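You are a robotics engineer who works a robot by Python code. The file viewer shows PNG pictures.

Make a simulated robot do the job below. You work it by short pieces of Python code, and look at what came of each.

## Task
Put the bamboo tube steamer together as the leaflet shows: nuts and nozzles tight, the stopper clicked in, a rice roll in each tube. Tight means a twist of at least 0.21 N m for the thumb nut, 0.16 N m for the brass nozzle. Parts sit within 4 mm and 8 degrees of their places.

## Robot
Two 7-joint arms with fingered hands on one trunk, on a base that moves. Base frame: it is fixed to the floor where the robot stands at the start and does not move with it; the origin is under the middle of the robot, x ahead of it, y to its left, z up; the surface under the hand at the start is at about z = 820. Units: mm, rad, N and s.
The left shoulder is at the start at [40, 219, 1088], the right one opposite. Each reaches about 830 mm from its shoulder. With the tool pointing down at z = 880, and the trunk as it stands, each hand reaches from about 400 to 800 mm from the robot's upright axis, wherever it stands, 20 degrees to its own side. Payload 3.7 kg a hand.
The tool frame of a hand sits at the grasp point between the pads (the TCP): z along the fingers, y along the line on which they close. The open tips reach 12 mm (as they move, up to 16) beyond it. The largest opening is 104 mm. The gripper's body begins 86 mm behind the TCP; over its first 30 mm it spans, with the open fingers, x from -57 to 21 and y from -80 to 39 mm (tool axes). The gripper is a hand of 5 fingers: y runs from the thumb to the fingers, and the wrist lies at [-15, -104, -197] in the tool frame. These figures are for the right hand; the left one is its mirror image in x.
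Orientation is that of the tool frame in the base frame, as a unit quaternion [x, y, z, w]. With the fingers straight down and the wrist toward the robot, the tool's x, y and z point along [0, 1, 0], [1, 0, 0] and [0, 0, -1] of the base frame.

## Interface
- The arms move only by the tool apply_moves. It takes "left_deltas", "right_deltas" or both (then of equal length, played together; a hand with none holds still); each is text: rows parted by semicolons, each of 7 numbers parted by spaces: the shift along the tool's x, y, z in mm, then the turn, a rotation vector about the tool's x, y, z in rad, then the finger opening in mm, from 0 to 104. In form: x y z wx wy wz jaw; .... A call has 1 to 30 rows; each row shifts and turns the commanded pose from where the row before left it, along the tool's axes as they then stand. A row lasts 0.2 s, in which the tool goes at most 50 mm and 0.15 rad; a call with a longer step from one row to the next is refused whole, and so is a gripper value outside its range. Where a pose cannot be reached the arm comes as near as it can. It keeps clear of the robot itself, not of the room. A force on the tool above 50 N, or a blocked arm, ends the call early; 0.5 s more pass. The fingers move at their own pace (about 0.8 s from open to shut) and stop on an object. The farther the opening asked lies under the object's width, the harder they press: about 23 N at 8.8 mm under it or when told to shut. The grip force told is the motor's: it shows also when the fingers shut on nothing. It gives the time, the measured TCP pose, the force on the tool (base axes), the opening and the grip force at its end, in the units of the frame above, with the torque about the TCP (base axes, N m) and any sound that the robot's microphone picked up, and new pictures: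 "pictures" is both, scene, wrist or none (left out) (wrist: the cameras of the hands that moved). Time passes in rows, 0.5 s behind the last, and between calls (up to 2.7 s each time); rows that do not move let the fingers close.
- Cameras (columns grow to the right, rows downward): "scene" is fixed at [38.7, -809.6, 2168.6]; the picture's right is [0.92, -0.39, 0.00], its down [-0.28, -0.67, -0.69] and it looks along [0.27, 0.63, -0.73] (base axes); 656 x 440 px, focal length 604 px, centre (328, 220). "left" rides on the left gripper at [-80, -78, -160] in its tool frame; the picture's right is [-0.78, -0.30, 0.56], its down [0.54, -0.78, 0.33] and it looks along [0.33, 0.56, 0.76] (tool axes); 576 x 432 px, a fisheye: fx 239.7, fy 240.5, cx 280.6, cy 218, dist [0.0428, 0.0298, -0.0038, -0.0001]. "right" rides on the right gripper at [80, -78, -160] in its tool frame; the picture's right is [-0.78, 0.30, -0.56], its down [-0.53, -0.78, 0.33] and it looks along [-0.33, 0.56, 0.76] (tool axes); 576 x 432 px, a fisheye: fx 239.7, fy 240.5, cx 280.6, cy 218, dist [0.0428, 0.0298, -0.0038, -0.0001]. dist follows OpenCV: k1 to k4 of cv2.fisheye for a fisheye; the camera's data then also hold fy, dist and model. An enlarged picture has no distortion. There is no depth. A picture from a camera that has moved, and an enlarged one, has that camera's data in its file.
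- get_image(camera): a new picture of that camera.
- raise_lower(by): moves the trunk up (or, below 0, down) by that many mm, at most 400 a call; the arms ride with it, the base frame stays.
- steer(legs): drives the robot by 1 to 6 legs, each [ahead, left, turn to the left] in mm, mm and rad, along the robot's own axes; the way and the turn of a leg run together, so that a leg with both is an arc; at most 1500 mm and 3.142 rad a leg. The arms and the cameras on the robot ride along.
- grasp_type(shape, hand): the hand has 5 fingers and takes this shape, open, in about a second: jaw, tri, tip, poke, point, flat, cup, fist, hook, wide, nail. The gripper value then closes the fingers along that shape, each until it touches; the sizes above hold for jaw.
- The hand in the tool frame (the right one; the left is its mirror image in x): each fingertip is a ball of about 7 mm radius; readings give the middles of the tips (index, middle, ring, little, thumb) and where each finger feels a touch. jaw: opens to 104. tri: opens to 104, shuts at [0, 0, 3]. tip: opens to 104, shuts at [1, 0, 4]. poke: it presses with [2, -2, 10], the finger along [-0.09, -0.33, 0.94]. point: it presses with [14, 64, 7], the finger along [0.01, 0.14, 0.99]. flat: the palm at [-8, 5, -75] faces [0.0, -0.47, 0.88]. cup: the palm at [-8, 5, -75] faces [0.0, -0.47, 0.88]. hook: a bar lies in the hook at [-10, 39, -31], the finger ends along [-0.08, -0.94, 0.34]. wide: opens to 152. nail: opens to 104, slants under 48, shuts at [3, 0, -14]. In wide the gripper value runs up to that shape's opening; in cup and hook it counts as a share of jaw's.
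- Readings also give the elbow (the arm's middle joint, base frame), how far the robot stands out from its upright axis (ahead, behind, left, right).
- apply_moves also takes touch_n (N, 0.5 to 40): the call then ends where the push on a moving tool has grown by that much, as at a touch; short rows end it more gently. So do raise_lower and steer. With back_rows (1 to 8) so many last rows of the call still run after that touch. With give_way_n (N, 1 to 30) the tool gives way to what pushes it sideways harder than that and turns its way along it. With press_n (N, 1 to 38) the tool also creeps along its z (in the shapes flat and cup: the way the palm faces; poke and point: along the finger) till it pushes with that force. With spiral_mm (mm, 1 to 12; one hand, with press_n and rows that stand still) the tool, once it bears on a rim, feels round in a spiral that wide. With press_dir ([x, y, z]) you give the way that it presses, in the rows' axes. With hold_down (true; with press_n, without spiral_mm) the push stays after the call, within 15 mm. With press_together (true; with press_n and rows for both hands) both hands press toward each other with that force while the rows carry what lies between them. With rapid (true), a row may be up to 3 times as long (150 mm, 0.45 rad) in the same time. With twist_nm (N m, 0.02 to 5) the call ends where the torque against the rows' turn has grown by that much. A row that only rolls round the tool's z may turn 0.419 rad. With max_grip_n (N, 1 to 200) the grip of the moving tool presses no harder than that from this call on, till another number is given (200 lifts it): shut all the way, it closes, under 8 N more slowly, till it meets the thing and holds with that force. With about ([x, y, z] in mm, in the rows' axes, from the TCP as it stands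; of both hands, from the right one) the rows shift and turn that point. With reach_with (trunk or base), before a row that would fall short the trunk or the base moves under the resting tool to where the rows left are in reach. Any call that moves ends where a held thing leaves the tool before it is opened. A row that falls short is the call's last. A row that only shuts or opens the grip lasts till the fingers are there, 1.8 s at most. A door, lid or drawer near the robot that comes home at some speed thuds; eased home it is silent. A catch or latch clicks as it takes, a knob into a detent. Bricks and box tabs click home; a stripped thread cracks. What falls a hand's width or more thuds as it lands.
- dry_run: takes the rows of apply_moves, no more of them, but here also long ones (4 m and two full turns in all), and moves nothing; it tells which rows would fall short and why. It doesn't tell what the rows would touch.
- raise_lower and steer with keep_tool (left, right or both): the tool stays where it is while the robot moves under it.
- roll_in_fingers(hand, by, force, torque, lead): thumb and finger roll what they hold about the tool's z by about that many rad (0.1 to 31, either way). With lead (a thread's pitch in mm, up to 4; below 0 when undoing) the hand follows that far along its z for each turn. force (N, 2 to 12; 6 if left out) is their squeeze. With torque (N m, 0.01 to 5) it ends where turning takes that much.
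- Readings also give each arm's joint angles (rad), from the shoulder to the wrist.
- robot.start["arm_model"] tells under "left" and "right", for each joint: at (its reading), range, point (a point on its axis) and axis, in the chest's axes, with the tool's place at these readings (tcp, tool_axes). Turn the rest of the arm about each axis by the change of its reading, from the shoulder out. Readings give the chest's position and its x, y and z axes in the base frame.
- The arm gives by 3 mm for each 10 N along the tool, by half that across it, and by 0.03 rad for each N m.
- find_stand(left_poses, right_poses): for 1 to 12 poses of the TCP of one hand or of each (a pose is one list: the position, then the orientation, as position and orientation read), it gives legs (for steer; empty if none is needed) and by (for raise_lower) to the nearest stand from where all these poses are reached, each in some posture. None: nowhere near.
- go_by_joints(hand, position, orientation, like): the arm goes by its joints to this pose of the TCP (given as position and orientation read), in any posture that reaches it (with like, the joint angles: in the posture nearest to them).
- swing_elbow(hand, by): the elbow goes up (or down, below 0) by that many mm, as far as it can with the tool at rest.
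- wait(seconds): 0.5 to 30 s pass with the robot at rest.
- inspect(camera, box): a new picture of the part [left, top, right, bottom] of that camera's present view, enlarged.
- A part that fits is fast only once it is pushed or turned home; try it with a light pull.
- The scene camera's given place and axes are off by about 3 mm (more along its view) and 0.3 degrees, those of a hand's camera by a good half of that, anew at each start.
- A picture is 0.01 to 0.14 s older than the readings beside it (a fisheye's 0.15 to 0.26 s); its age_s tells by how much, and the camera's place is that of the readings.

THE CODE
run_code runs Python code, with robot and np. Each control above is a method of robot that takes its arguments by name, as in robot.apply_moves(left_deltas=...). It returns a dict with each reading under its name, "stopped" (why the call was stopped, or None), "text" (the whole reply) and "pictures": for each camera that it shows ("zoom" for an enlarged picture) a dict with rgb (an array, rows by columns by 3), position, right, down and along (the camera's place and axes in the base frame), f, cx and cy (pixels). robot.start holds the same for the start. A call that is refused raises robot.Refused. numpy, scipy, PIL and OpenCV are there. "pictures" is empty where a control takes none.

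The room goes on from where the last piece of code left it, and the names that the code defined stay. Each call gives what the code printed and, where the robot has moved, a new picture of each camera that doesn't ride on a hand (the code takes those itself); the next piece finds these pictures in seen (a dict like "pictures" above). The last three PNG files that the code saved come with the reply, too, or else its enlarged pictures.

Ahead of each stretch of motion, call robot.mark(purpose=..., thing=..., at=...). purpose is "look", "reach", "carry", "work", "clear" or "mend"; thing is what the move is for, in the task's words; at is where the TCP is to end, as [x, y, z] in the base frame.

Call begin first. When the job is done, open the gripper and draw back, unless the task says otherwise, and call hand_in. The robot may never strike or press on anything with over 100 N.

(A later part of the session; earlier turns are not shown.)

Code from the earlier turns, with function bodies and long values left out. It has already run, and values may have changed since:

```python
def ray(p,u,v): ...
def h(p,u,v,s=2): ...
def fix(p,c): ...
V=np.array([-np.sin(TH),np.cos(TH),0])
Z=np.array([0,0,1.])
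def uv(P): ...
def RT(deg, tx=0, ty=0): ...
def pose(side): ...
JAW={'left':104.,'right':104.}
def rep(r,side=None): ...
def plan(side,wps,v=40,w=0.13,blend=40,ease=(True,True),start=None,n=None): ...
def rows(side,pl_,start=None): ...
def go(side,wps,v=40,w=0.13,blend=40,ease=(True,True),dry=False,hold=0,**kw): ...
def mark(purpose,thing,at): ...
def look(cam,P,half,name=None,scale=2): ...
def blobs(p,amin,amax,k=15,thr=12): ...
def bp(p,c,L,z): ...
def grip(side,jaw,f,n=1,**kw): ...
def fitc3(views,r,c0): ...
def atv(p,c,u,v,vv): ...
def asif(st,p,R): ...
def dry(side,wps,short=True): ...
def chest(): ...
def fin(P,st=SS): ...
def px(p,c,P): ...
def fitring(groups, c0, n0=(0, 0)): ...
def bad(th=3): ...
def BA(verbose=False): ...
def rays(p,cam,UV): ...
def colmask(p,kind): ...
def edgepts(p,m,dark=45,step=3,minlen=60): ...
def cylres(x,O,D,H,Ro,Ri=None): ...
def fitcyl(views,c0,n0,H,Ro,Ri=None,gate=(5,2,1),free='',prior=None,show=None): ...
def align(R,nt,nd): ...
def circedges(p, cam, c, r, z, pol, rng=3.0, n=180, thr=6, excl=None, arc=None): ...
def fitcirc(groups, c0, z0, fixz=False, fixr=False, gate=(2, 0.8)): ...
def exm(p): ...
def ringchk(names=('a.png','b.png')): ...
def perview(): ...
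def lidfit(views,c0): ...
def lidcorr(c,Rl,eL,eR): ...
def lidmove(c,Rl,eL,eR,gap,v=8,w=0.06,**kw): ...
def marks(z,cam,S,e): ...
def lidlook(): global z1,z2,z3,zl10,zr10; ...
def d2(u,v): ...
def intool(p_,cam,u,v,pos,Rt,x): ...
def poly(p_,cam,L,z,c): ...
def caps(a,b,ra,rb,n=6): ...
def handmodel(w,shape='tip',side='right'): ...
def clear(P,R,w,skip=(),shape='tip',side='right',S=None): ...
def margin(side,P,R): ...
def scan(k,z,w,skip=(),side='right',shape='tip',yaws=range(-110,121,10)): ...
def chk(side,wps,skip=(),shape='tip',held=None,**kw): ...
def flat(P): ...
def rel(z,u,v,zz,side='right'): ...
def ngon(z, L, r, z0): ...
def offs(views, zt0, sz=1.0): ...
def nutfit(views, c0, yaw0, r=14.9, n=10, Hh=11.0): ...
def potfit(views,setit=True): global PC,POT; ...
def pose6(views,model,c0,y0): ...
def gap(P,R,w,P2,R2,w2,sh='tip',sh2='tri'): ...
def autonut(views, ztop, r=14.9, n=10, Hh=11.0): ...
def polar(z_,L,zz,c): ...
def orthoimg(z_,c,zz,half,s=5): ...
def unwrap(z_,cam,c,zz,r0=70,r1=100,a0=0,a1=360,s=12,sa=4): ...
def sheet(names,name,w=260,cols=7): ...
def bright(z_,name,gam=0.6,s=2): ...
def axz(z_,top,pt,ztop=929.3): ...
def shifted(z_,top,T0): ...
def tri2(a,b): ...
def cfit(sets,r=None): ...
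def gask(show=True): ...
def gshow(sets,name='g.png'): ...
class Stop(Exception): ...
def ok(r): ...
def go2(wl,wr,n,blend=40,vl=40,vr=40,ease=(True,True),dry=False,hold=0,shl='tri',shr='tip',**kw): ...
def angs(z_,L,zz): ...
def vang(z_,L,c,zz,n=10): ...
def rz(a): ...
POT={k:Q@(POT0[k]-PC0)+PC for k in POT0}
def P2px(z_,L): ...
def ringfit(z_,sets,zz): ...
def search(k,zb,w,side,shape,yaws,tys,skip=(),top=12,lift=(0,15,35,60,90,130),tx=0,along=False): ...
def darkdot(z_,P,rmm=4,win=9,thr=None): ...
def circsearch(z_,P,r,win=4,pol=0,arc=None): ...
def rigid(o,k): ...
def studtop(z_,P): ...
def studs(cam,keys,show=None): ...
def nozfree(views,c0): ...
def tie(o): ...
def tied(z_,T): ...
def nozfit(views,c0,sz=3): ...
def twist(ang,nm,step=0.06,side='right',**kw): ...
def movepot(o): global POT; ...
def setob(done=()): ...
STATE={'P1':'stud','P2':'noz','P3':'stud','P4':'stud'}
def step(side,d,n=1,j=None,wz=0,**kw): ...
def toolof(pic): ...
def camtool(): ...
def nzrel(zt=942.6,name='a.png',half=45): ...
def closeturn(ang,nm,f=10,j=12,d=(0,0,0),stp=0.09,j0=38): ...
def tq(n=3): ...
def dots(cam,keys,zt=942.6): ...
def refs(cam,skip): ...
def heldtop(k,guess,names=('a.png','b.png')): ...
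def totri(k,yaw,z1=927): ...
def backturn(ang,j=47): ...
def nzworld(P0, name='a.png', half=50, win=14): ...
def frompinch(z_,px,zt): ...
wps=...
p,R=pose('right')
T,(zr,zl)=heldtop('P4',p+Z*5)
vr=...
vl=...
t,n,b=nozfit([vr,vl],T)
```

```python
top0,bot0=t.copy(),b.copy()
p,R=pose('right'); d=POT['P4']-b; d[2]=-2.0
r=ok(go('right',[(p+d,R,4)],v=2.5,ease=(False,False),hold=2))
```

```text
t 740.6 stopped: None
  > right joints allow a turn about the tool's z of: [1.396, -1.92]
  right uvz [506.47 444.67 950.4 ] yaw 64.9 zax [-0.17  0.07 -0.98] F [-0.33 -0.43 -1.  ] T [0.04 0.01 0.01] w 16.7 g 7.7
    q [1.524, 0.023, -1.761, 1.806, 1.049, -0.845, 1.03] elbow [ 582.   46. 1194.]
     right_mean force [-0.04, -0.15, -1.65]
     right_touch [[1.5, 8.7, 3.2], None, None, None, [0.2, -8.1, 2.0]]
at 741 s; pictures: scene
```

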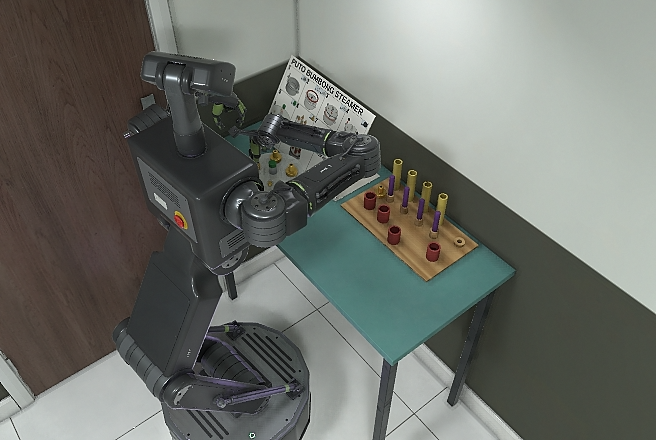

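```python
p,R=pose('right')
T,(zr,zl)=heldtop('P4',p+Z*4,names=(None,None)); print('d',uv(T+bot0-top0-POT['P4']))
```

```text
right P3 [509.4  364.59 918.6 ] d [-0.07  0.19  0.  ] r 4.80 e 0.04
   right P1 no dot
   right dot P2 [591.64 366.72 942.6 ] d [0.12 0.1  0.  ]
   left P3 [508.01 363.7  918.6 ] d [-1.45 -0.7   0.  ] r 4.72 e 0.04
   left dot P1 [588.31 448.61 942.6 ] d [-1.2  -0.41  0.  ]
   left P2 no dot
held top [506.74 444.93 955.15] miss [np.float64(0.06), np.float64(0.06)]
d [-0.03 -2.35  1.85]
at 741 s; pictures: 1181_zoom.png, 1183_zoom.png, 1185_zoom.png
```

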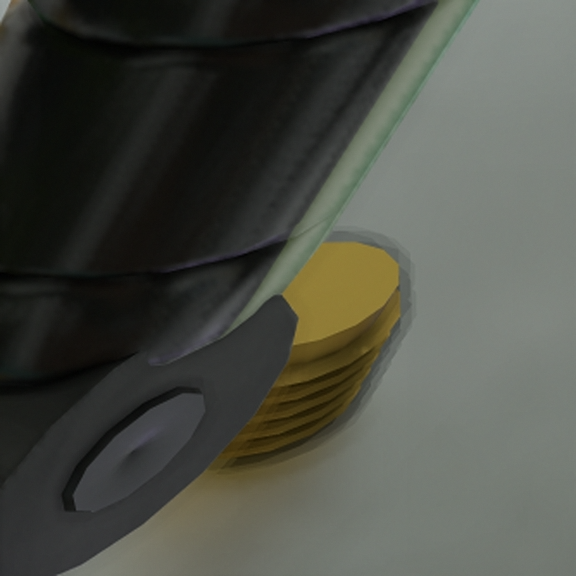

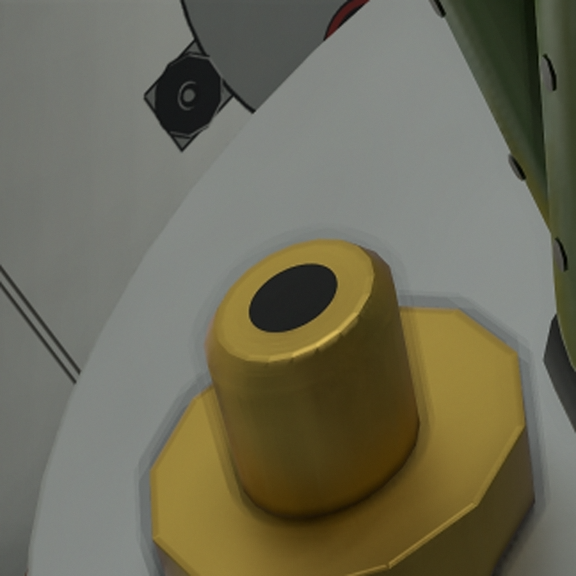

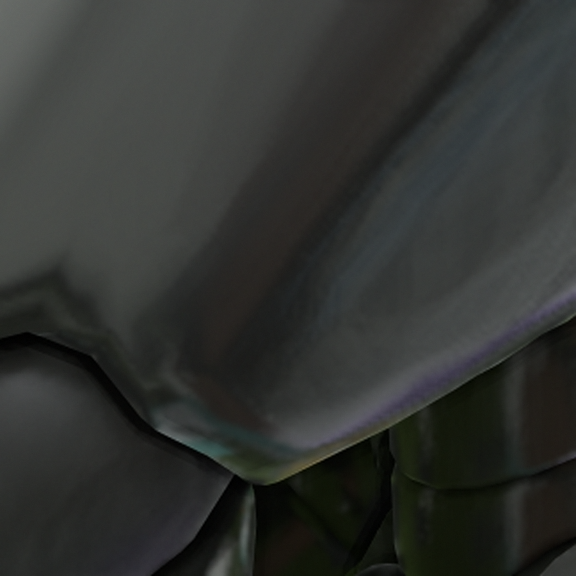

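```python
p,R=pose('right'); d=V*2.0-Z*0.4
r=ok(go('right',[(p+d,R,4)],v=2.5,ease=(False,False),hold=3))
p,R=pose('right')
T,(zr,zl)=heldtop('P4',p+Z*4,names=('a.png',None)); print('d',uv(T+bot0-top0-POT['P4']))
```

```text
t 741.5 stopped: None
  > right joints allow a turn about the tool's z of: [1.396, -1.92]
  right uvz [507.19 446.54 951.  ] yaw 64.9 zax [-0.17  0.08 -0.98] F [ 0.2  -0.78 -0.7 ] T [ 0.02  0.   -0.02] w 16.7 g 8.4
    q [1.522, 0.017, -1.761, 1.799, 1.051, -0.845, 1.028] elbow [ 583.   50. 1197.]
     right_mean force [0.32, -0.1, -1.04]
     right_touch [[1.4, 8.8, 2.9], None, None, None, [0.1, -7.8, 1.7]]
   right P3 [508.41 363.77 918.6 ] d [-1.05 -0.63  0.  ] r 4.79 e 0.04
   right P1 no dot
   right dot P2 [590.42 365.93 942.6 ] d [-1.1  -0.68  0.  ]
   left P3 [508.19 363.57 918.6 ] d [-1.28 -0.83  0.  ] r 4.79 e 0.04
   left dot P1 [588.43 448.45 942.6 ] d [-1.08 -0.57  0.  ]
   left P2 no dot
held top [507.02 446.94 954.46] miss [np.float64(0.08), np.float64(0.08)]
d [ 0.25 -0.34  1.16]
at 742 s; pictures: scene, a.png
```

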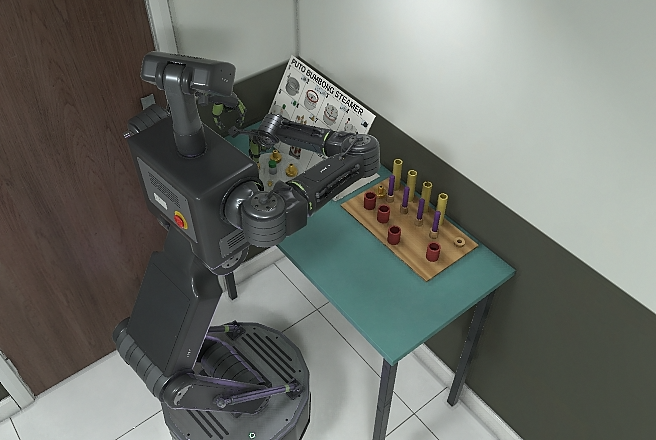

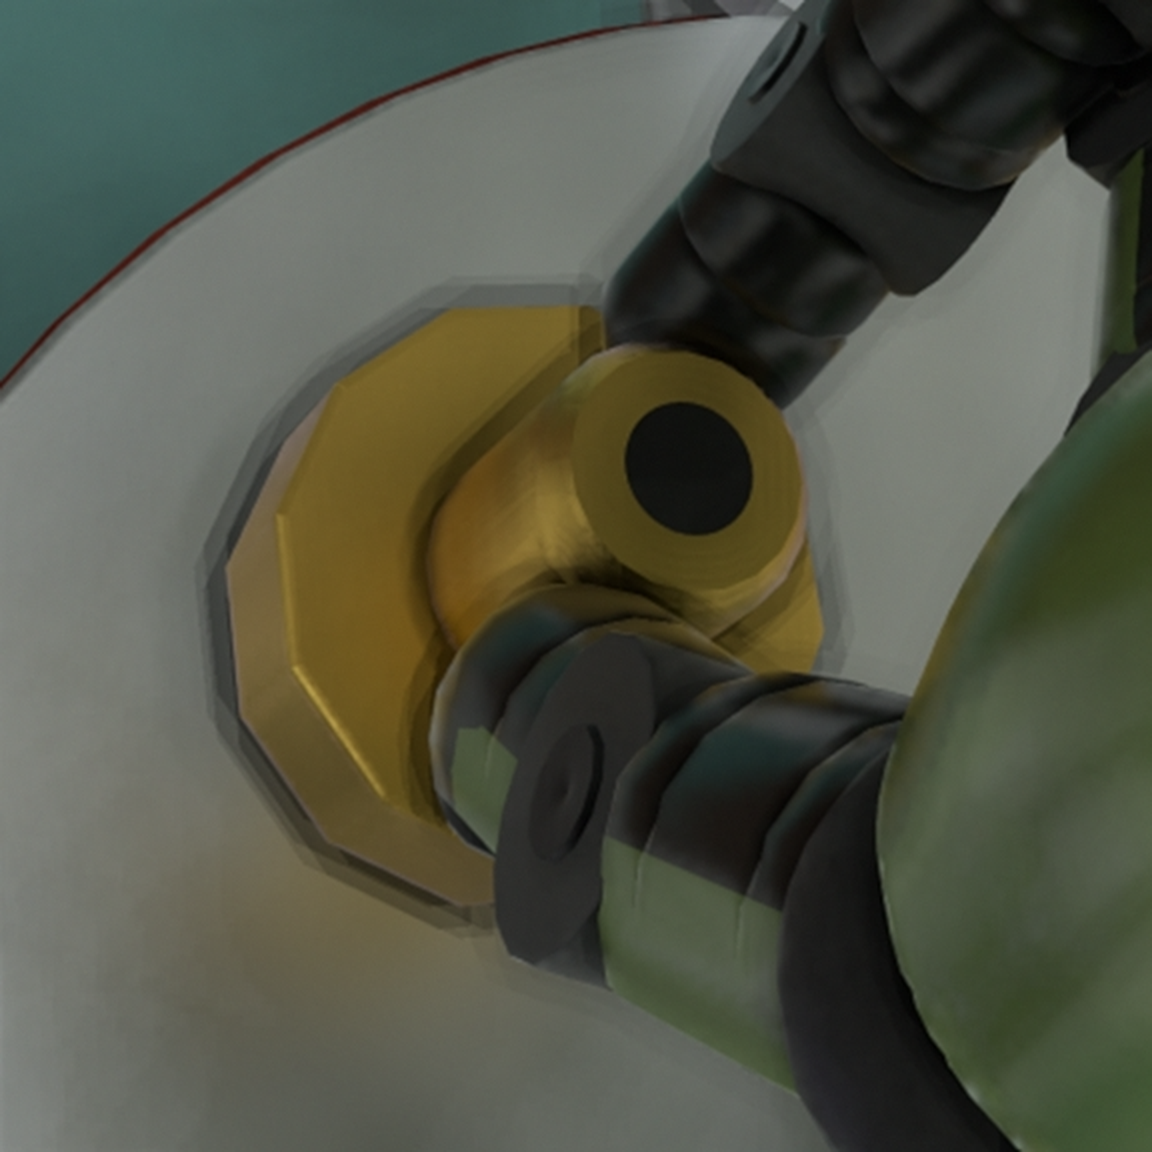

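```python
p,R=pose('right')
r=go('right',[(p-Z*10,R,4)],v=1.5,ease=(False,False),touch_n=2.8,hold=1)
```

```text
t 743.6 stopped: stopped in row 8 (right hand): the force on the tool changed by as much as was asked; the commanded pose now lies on the row's line, as far along as the tool got
  > right joints allow a turn about the tool's z of: [1.396, -1.92]
  > stopped in row 8 (right hand): the force on the tool changed by as much as was asked; the commanded pose now lies on the row's line, as far along as the tool got
  right uvz [508.79 446.31 942.7 ] yaw 64.9 zax [-0.17  0.08 -0.98] F [-1.42 -1.37  0.1 ] T [0.03 0.02 0.01] w 17.1 g 8.3
    q [1.506, 0.014, -1.77, 1.789, 1.035, -0.836, 1.025] elbow [ 584.   49. 1188.]
     right_touch [[0.4, 8.0, 3.5], None, None, None, [0.4, -9.5, 2.9]]
at 744 s; pictures: scene
```

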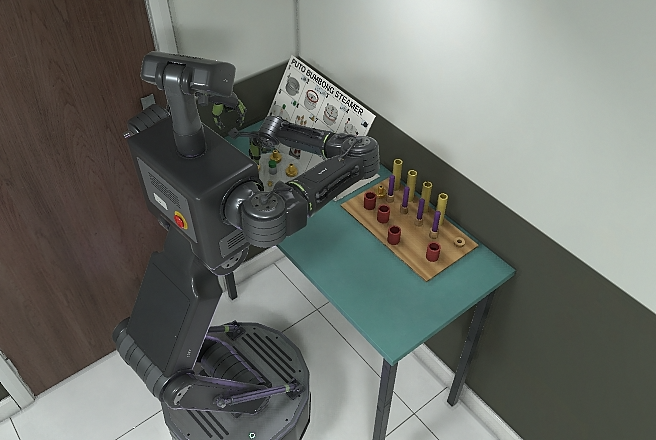

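```python
p,R=pose('right')
T,(zr,zl)=heldtop('P4',p+Z*4); print(uv(T-POT['P4']))
```

```text
right P3 [509.86 364.91 918.6 ] d [0.4  0.51 0.  ] r 4.78 e 0.04
   right P1 no dot
   right dot P2 [591.93 367.21 942.6 ] d [0.41 0.59 0.  ]
   left P3 [508.17 363.67 918.6 ] d [-1.3  -0.73  0.  ] r 4.78 e 0.04
   left dot P1 [588.44 448.53 942.6 ] d [-1.07 -0.49  0.  ]
   left P2 no dot
held top [507.12 446.9  947.53] miss [np.float64(0.01), np.float64(0.01)]
[-0.03  0.07 28.93]
at 744 s; pictures: a.png, b.png
```

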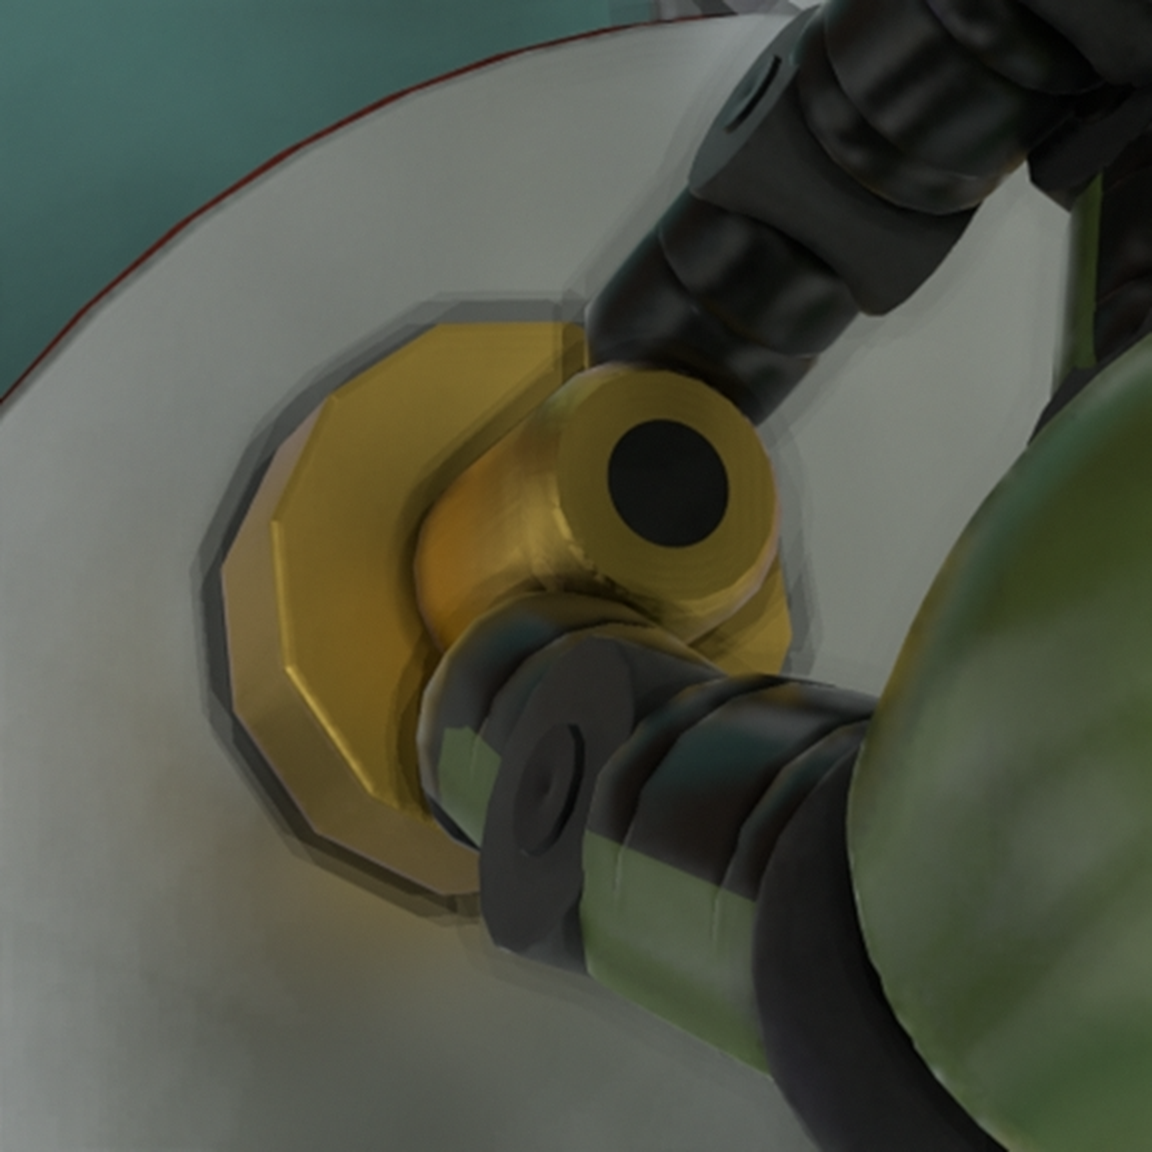

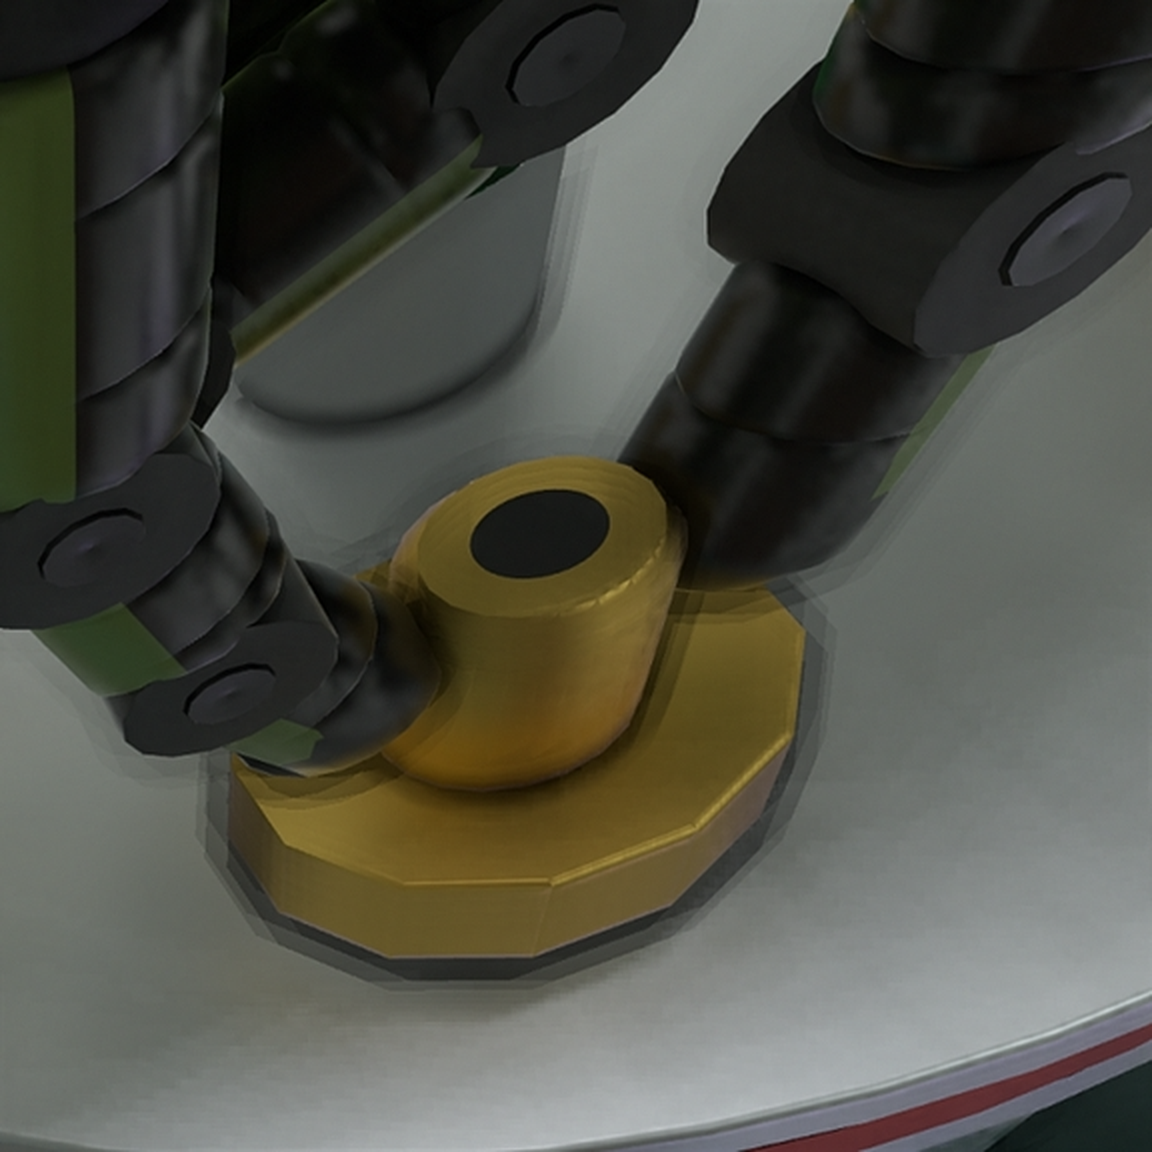

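```python
p,R=pose('right'); mid=p+R@np.array([0.3,0,3.5]); Ru=RT(70)
mark('work','brass nozzle',mid)
r=ok(step('right',[0,0,0],1,j=25,max_grip_n=8))
r=ok(go('right',[(mid-Ru@np.array([0.3,0,3.5]),Ru,25)],w=0.07,hold=2))
```

```text
t 744.9 stopped: None
  > right joints allow a turn about the tool's z of: [1.396, -1.92]
  right uvz [508.99 446.67 942.5 ] yaw 64.9 zax [-0.17  0.08 -0.98] F [-0.06 -0.61  0.2 ] T [0.02 0.   0.02] w 26.6 g 0.1
    q [1.506, 0.014, -1.77, 1.789, 1.035, -0.836, 1.026] elbow [ 584.   49. 1188.]
     right_mean force [-0.1, -0.48, 0.3]
t 746.5 stopped: None
  > right joints allow a turn about the tool's z of: [1.222, -1.745]
  right uvz [508.68 445.93 943.2 ] yaw 70.1 zax [ 0.  0. -1.] F [-0.17  0.15 -0.2 ] T [ 0.02 -0.01 -0.03] w 24.1 g 0.1
    q [1.492, -0.037, -1.742, 1.813, 0.935, -0.984, 0.942] elbow [ 580.   66. 1187.]
     right_mean force [-0.24, 0.55, 0.19]
at 746 s; pictures: scene
```

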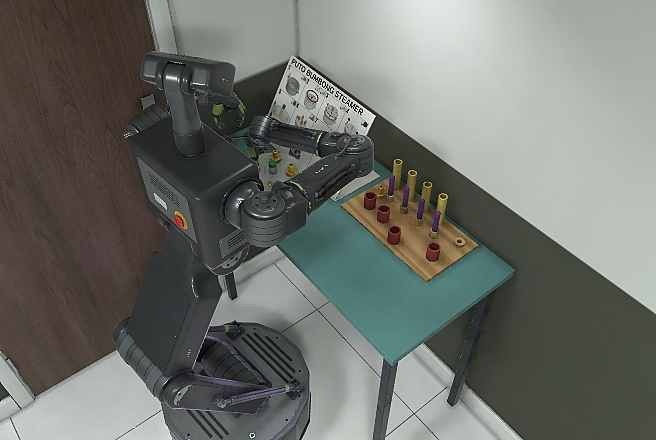

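```python
zr,t=nzrel(zt=947.5)
```

```text
nozzle axis world [505.55 445.43 947.24] tool [ 2.01 -0.29  3.5 ] camTCP [507.54 445.02 942.68]
at 746 s; pictures: a.png
```

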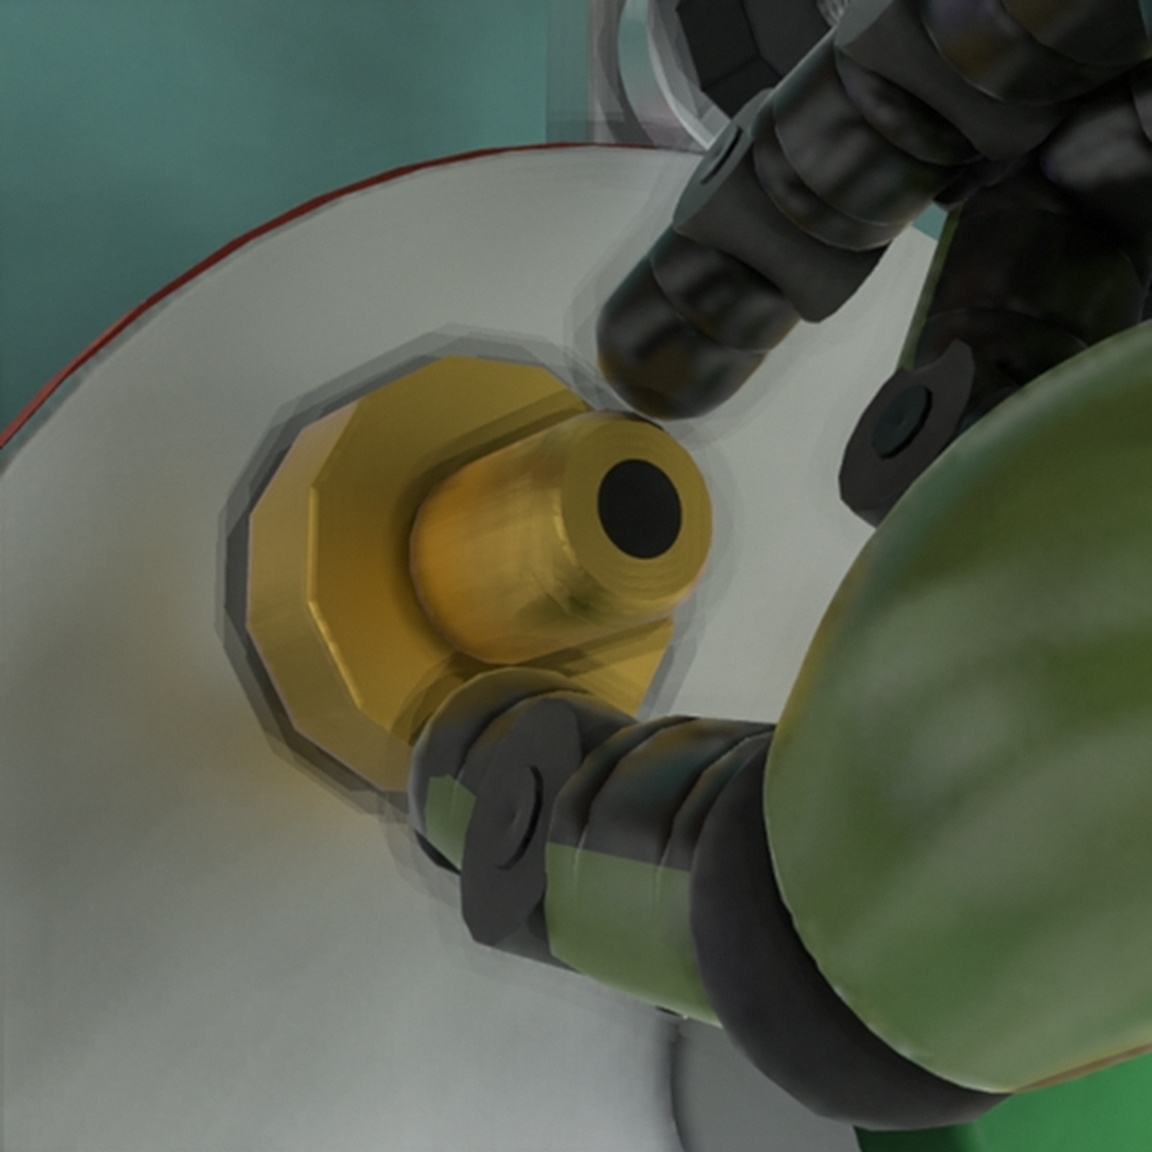

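```python
r=robot.apply_moves(right_deltas='2.0 -0.2 0.8 0 0 0 25;0 0 0 0 0 0 25;0 0 0 0 0 0 25'); ok(rep(r,'right'))
zr,t=nzrel(zt=947.5)
if abs(t[0]+0.3)<1.1 and abs(t[1])<1.3:
    r=robot.roll_in_fingers(hand='right',by=18.8,force=9,lead=1.7); rep(r,'right'); JAW['right']=22
```

```text
t 747.2 stopped: None
  > right joints allow a turn about the tool's z of: [1.222, -1.745]
  right uvz [504.44 447.1  942.6 ] yaw 70.1 zax [ 0.  0. -1.] F [-0.23  0.68 -0.2 ] T [-0.02 -0.03  0.01] w 24.1 g 0.0
    q [1.452, -0.037, -1.719, 1.815, 0.911, -1.016, 0.925] elbow [ 580.   65. 1175.]
     right_mean force [-0.23, -0.16, 0.2]
   nozzle axis world [506.52 447.11 947.82] tool [-1.08  0.34  3.5 ] camTCP [505.38 447.14 943.24]
t 810.0 stopped: the grip shut on nothing
  > fingers rolled: 16.162
  > strokes: 23
  > stopped: the grip shut on nothing
  right uvz [503.33 456.63 935.8 ] yaw 36.3 zax [-0.01  0.   -1.  ] F [-1.51  0.93 -0.1 ] T [0.02 0.   0.01] w 0.1 g 8.7
    q [1.223, -0.195, -1.595, 1.765, 0.614, -1.559, 1.393] elbow [ 550.  113. 1109.]
     right_mean force [-2.88, 1.87, 0.17]
at 810 s; pictures: scene, a.png
```

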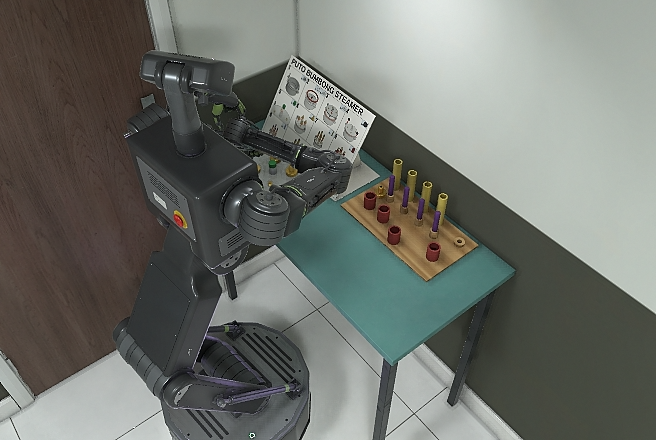

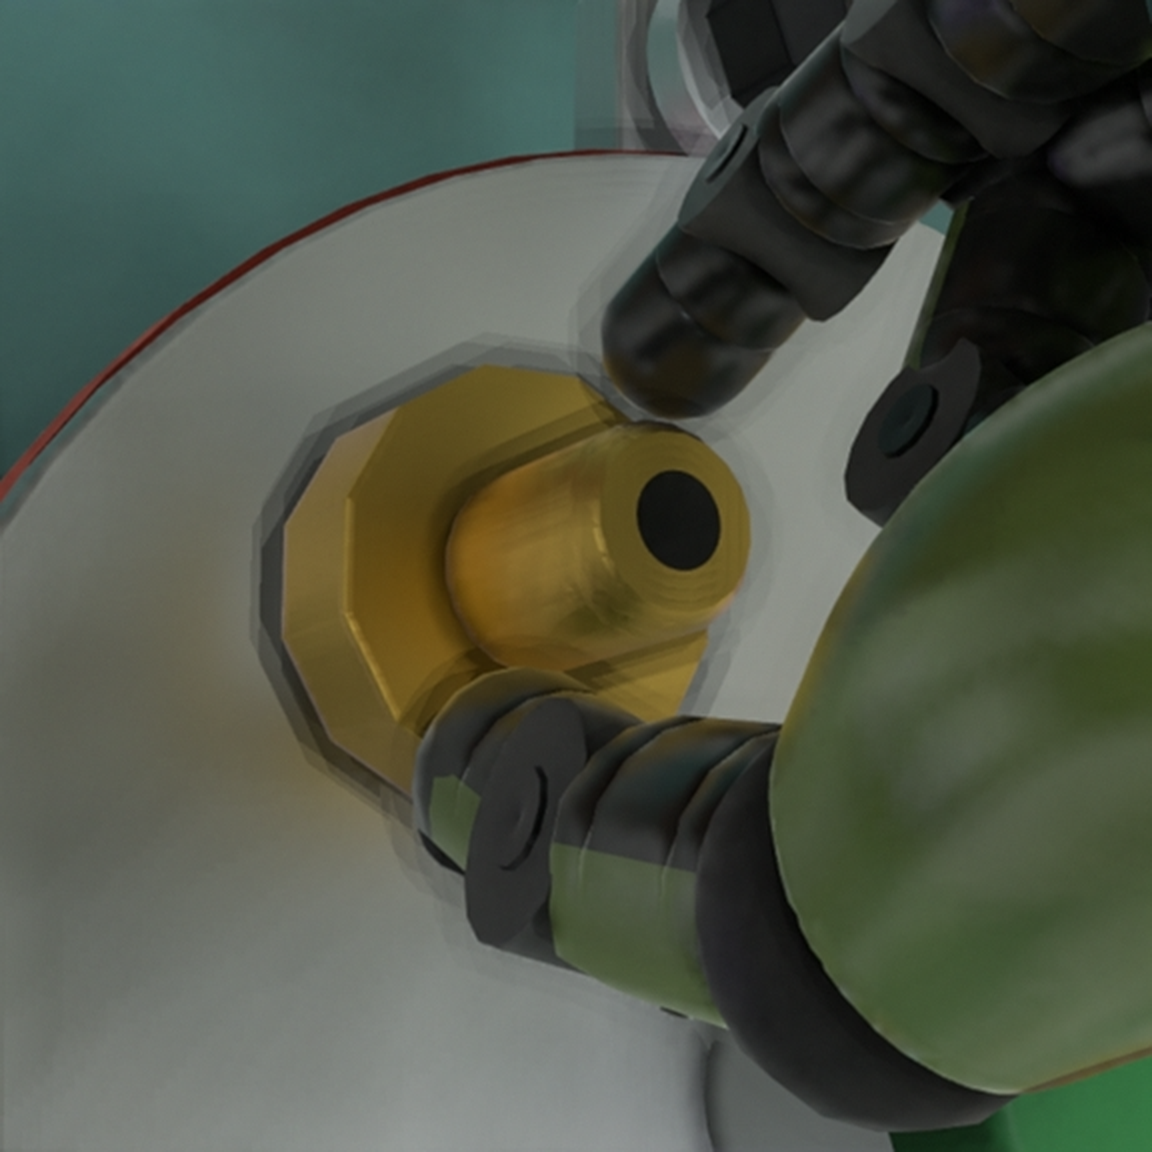

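```python
p,R=pose('right')
T,(zr,zl)=heldtop('P4',p+Z*5); print(uv(T-POT['P4']))
_,t=nzrel(zt=T[2],name=None)
```

```text
no dot right
no dot left
Traceback (most recent call last):
  File "code262", line 2, in <module>
    T,(zr,zl)=heldtop('P4',p+Z*5); print(uv(T-POT['P4']))
              ~~~~~~~^^^^^^^^^^^^
  File "code215", line 13, in heldtop
    A=sum(np.eye(3)-np.outer(d_,d_) for o_,d_ in rs); bb=sum((np.eye(3)-np.outer(d_,d_))@o_ for o_,d_ in rs); P=np.linalg.solve(A,bb)
                                                                                                                ~~~~~~~~~~~~~~~^^^^^^
numpy.linalg.LinAlgError: 0-dimensional array given. Array must be at least two-dimensional
at 810 s; pictures: a.png, b.png
```

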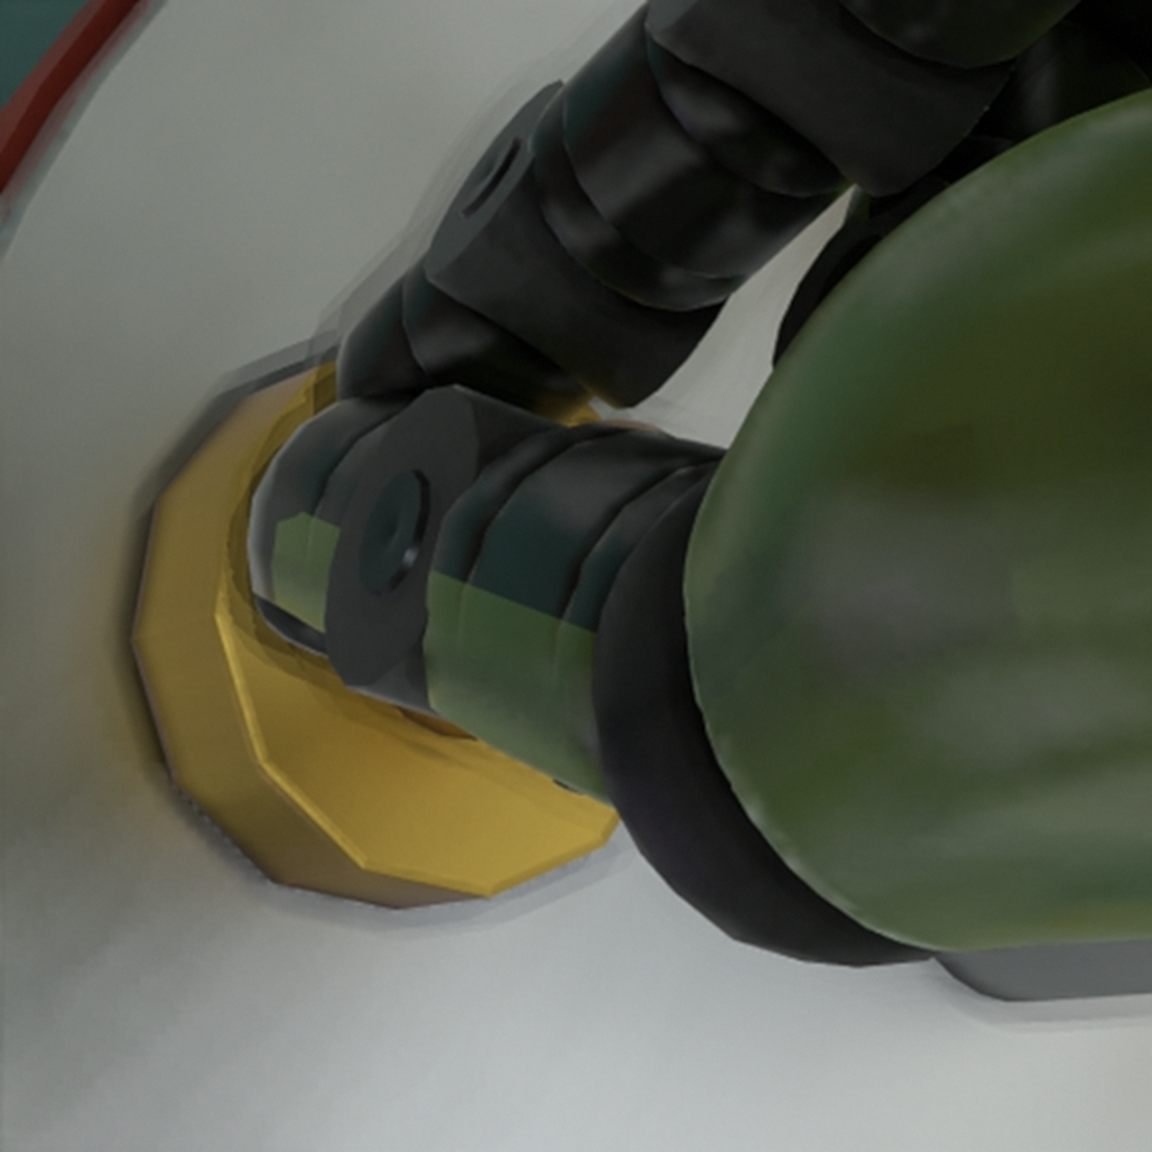

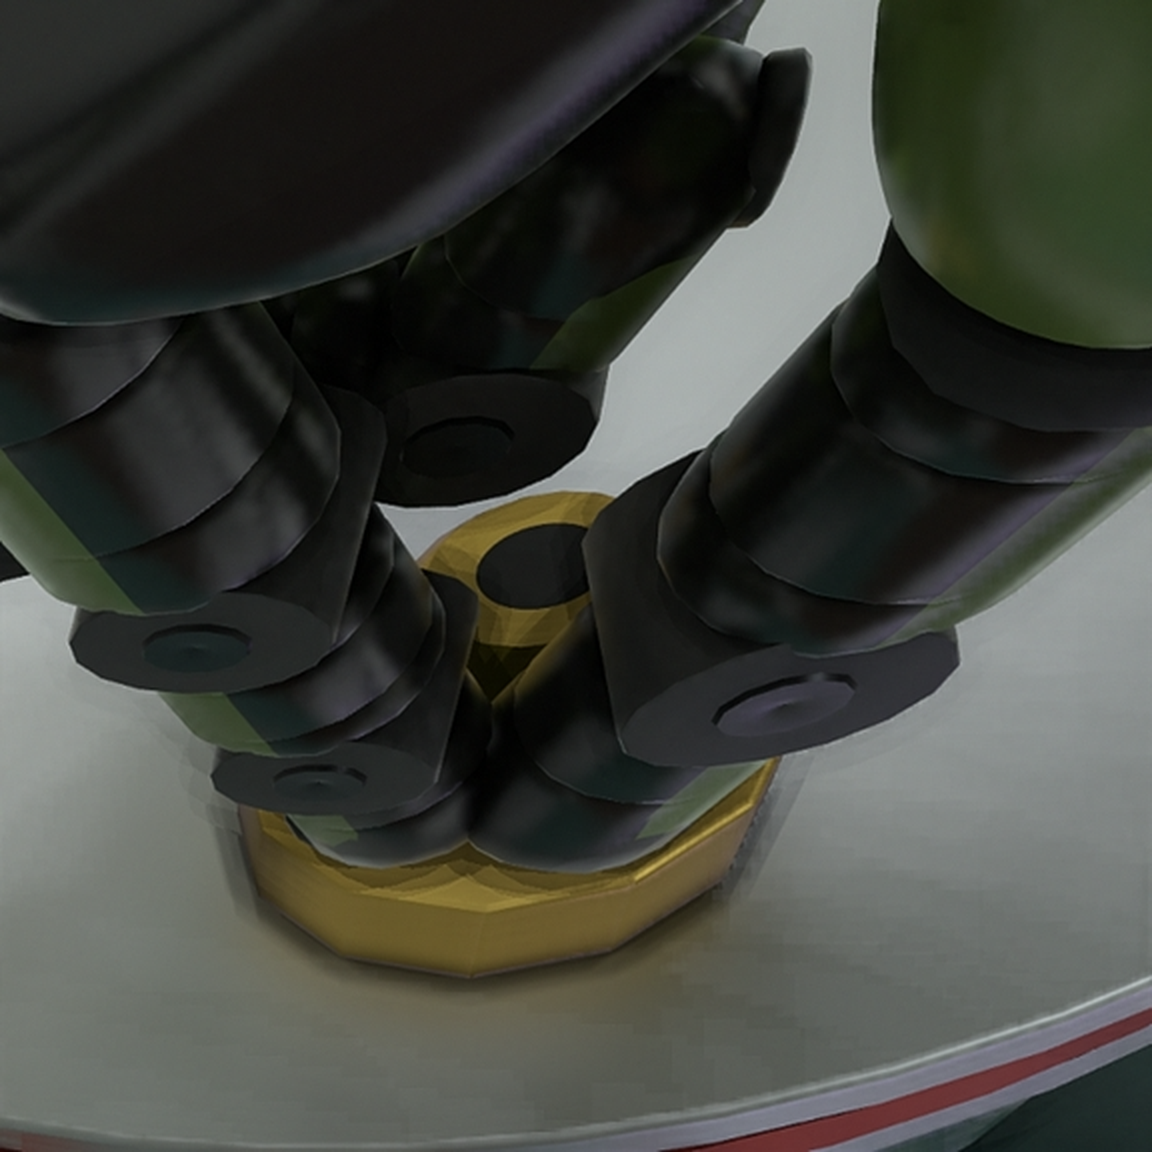

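```python
ol=refs('left','P4'); orr=refs('right','P4')
vr=(tied(zr,tie(orr)) if orr else zr,None,[(215,615),(262,768),(362,867),(492,896),(604,845)],[(160,497),(132,640),(176,787),(276,883),(404,908)])
vl=(tied(zl,tie(ol)),(546,566),[(343,891),(480,912),(638,883),(755,805)],[(256,895),(334,956),(472,975),(612,951),(722,881)])
t,n,b=nozfit([vr,vl],POT['P4']+Z*24); nozfit([vl],POT['P4']+Z*24); print(uv(t-POT['P4']))
P=POT['P4']; q=fix(vl[0],'left'); o_,d_=ray(q,*h(zl,546,566)[1:]); s=((P-o_)[:2]@d_[:2])/(d_[:2]@d_[:2]); print('dot ray at axis',uv(o_+s*d_))
a=look('left',POT['NK'],110,'a.png'); c=look('scene',POT['NK'],130,'c.png')
```

```text
left P3 [541.47 371.92 918.6 ] d [32.    7.52  0.  ] r 44.02 e 1.67
   left dot P1 [587.8  448.19 942.6 ] d [-1.71 -0.83  0.  ]
   left P2 no dot
   right P3 [509.68 363.   918.6 ] d [ 0.22 -1.4   0.  ] r 4.78 e 0.04
   right P1 no dot
   right P2 no dot
  nozzle top [508.3 440.4 933.2] n [ 0.09 -0.04  0.99] bottom [505.18 441.63 898.67] rms 11.30
  nozzle top [507.11 446.46 943.1 ] n [-0.03  0.02  1.  ] bottom [507.99 445.87 908.42] rms 0.42
[ 1.15 -6.42 14.6 ]
dot ray at axis [506.95 446.71 943.48]
at 810 s; pictures: a.png, c.png
```

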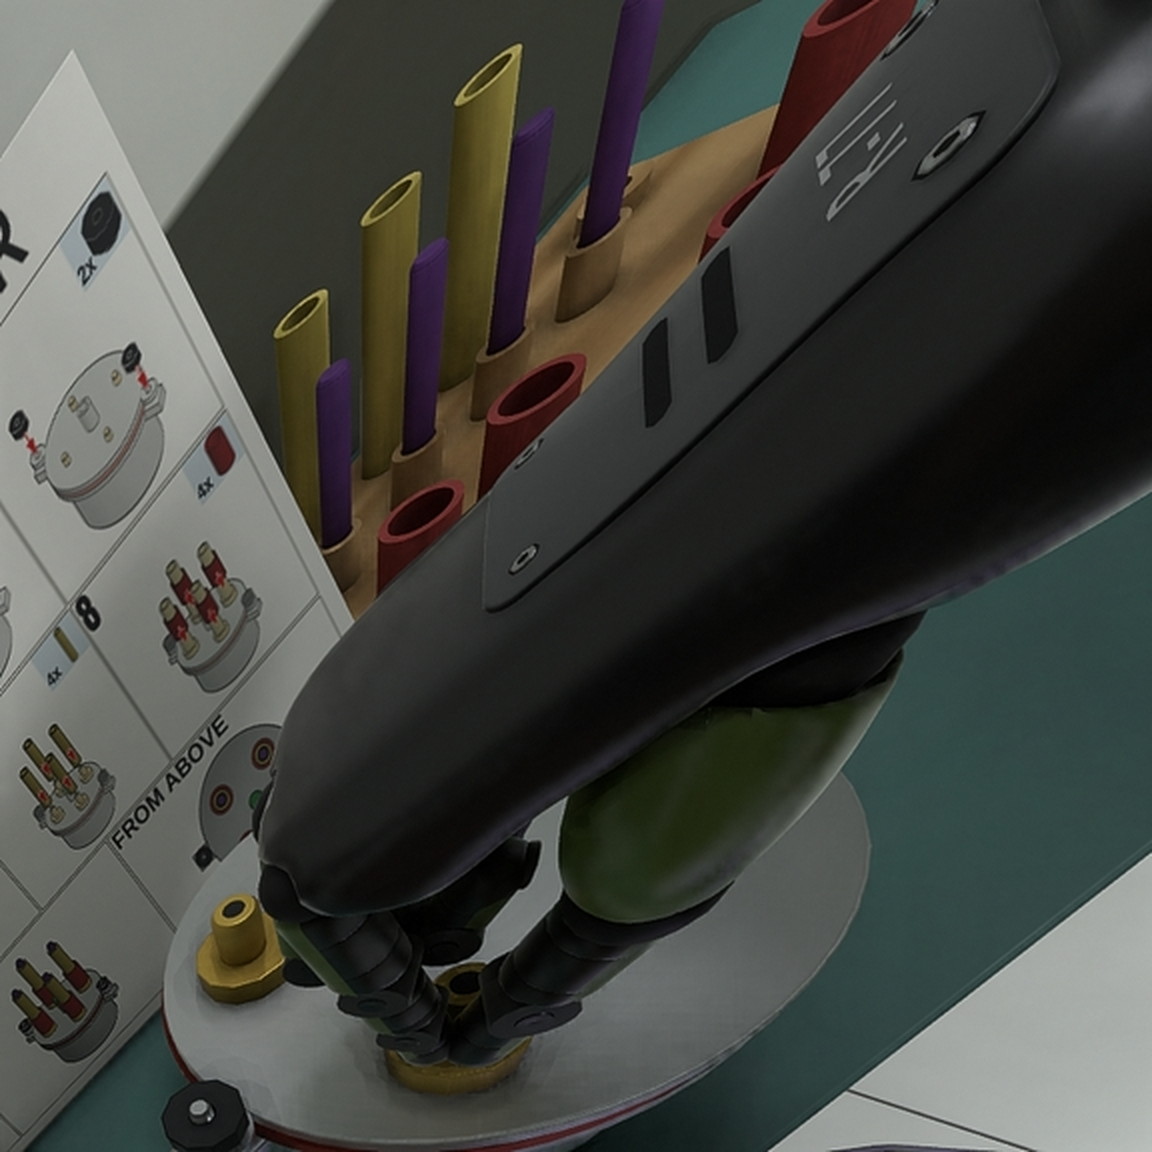

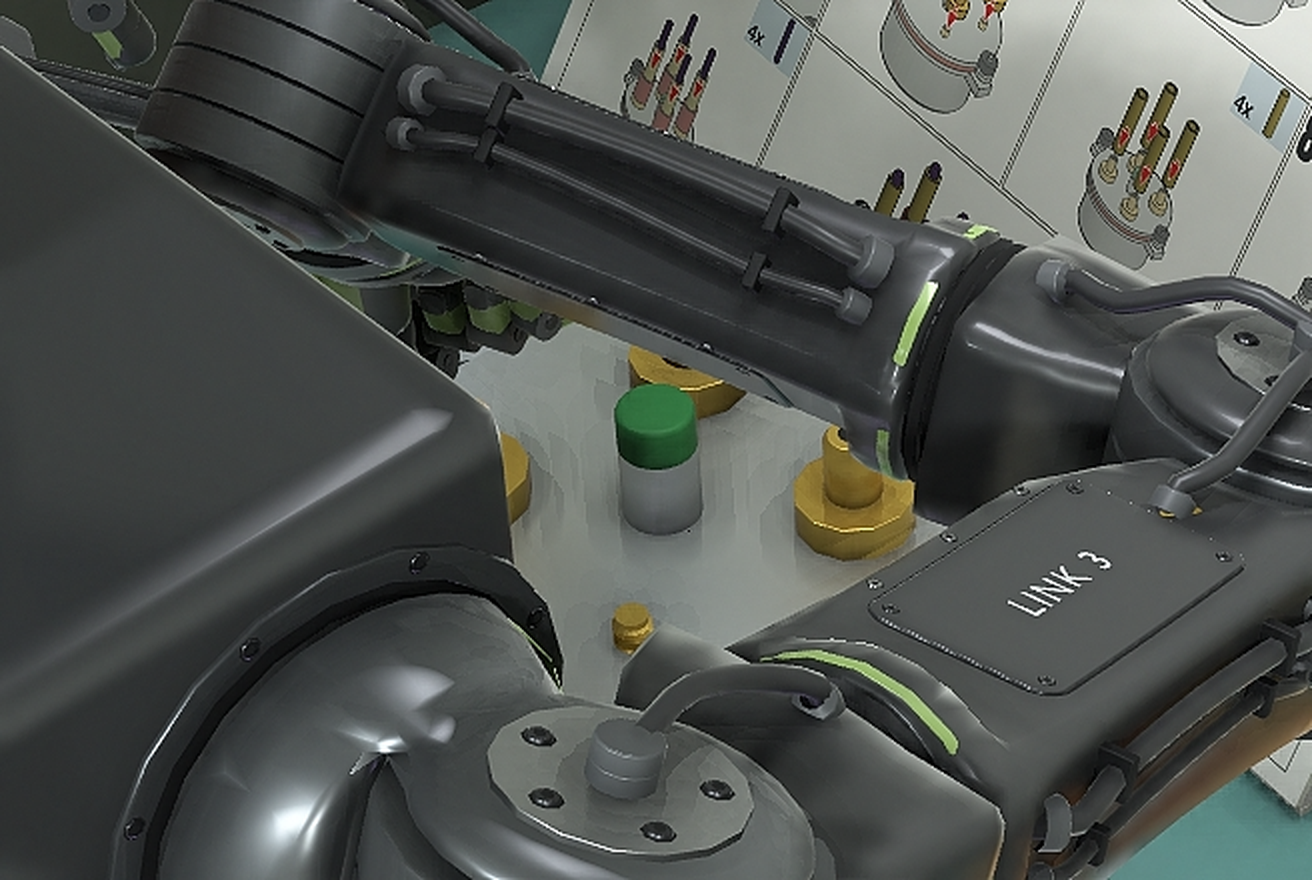

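```python
STATE['P4']='noz'; setob(); JAW['right']=0
def totri2(C,yaw,z1=931):
    p,R=pose('right'); hov=np.r_[C[:2],961]
    print('gap',gap(hov,RT(yaw),104,*pose('left'),40),gap(np.r_[C[:2],920],RT(yaw),48,*pose('left'),40))
    mark('reach','brass nozzle',np.r_[C[:2],920.6])
    r=ok(go('right',[(p+Z*12,R,30),(hov,RT(yaw),44)],v=12,w=0.14,blend=8))
    r=robot.grasp_type(shape='tri',hand='right'); JAW['right']=104; rep(r,'right')
    r=ok(go('right',[(hov-Z*3,RT(yaw),52),(hov-Z*8,RT(yaw),47),(np.r_[C[:2],z1],RT(yaw),47)],v=[1.5,5,10],blend=2,hold=2))
C=POT['P4']-V*1.0
print(clear(np.r_[C[:2],961],RT(103),104,(),'tri'))
r=ok(step('right',[0,0,0],1,j=26,max_grip_n=8))
totri2(C,103)
```

```text
(np.float64(17.21408472325253), 'stop')
t 811.2 stopped: None
  > right joints allow a turn about the tool's z of: [0.524, -2.269]
  right uvz [503.79 457.54 937.1 ] yaw 36.3 zax [-0.01  0.   -1.  ] F [-0.3  -0.33  0.5 ] T [-0.   -0.01  0.  ] w 24.8 g 0.0
    q [1.223, -0.195, -1.595, 1.765, 0.614, -1.559, 1.391] elbow [ 548.  112. 1112.]
     right_mean force [-1.03, 0.8, -0.14]
gap 102.11553530793353 108.25553194952553
t 813.8 stopped: None
  > right joints allow a turn about the tool's z of: [1.745, -1.222]
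  right uvz [506.99 445.05 962.5 ] yaw 102.8 zax [ 0.  0. -1.] F [-0.28  0.49  0.2 ] T [ 0.02  0.   -0.01] w 42.4 g 0.1
    q [1.332, 0.003, -1.515, 1.658, 1.368, -0.997, -0.058] elbow [ 575.   56. 1143.]
t 814.7 stopped: None
  right uvz [506.59 444.74 962.4 ] yaw 102.7 zax [-0. -0. -1.] F [0.66 0.13 0.1 ] T [-0.02 -0.    0.  ] w 94.8 g 0.1
    q [1.332, 0.005, -1.515, 1.662, 1.367, -0.997, -0.054] elbow [ 577.   52. 1141.]
t 816.8 stopped: None
  > right joints allow a turn about the tool's z of: [1.745, -1.222]
  right uvz [508.05 445.89 929.2 ] yaw 103.2 zax [ 0.  0. -1.] F [ 0.45 -0.64 -0.6 ] T [-0.01  0.   -0.02] w 45.8 g 0.1
    q [1.286, 0.002, -1.564, 1.621, 1.342, -0.946, -0.096] elbow [ 571.   50. 1128.]
     right_mean force [0.15, 0.08, -0.5]
at 817 s; pictures: scene
```

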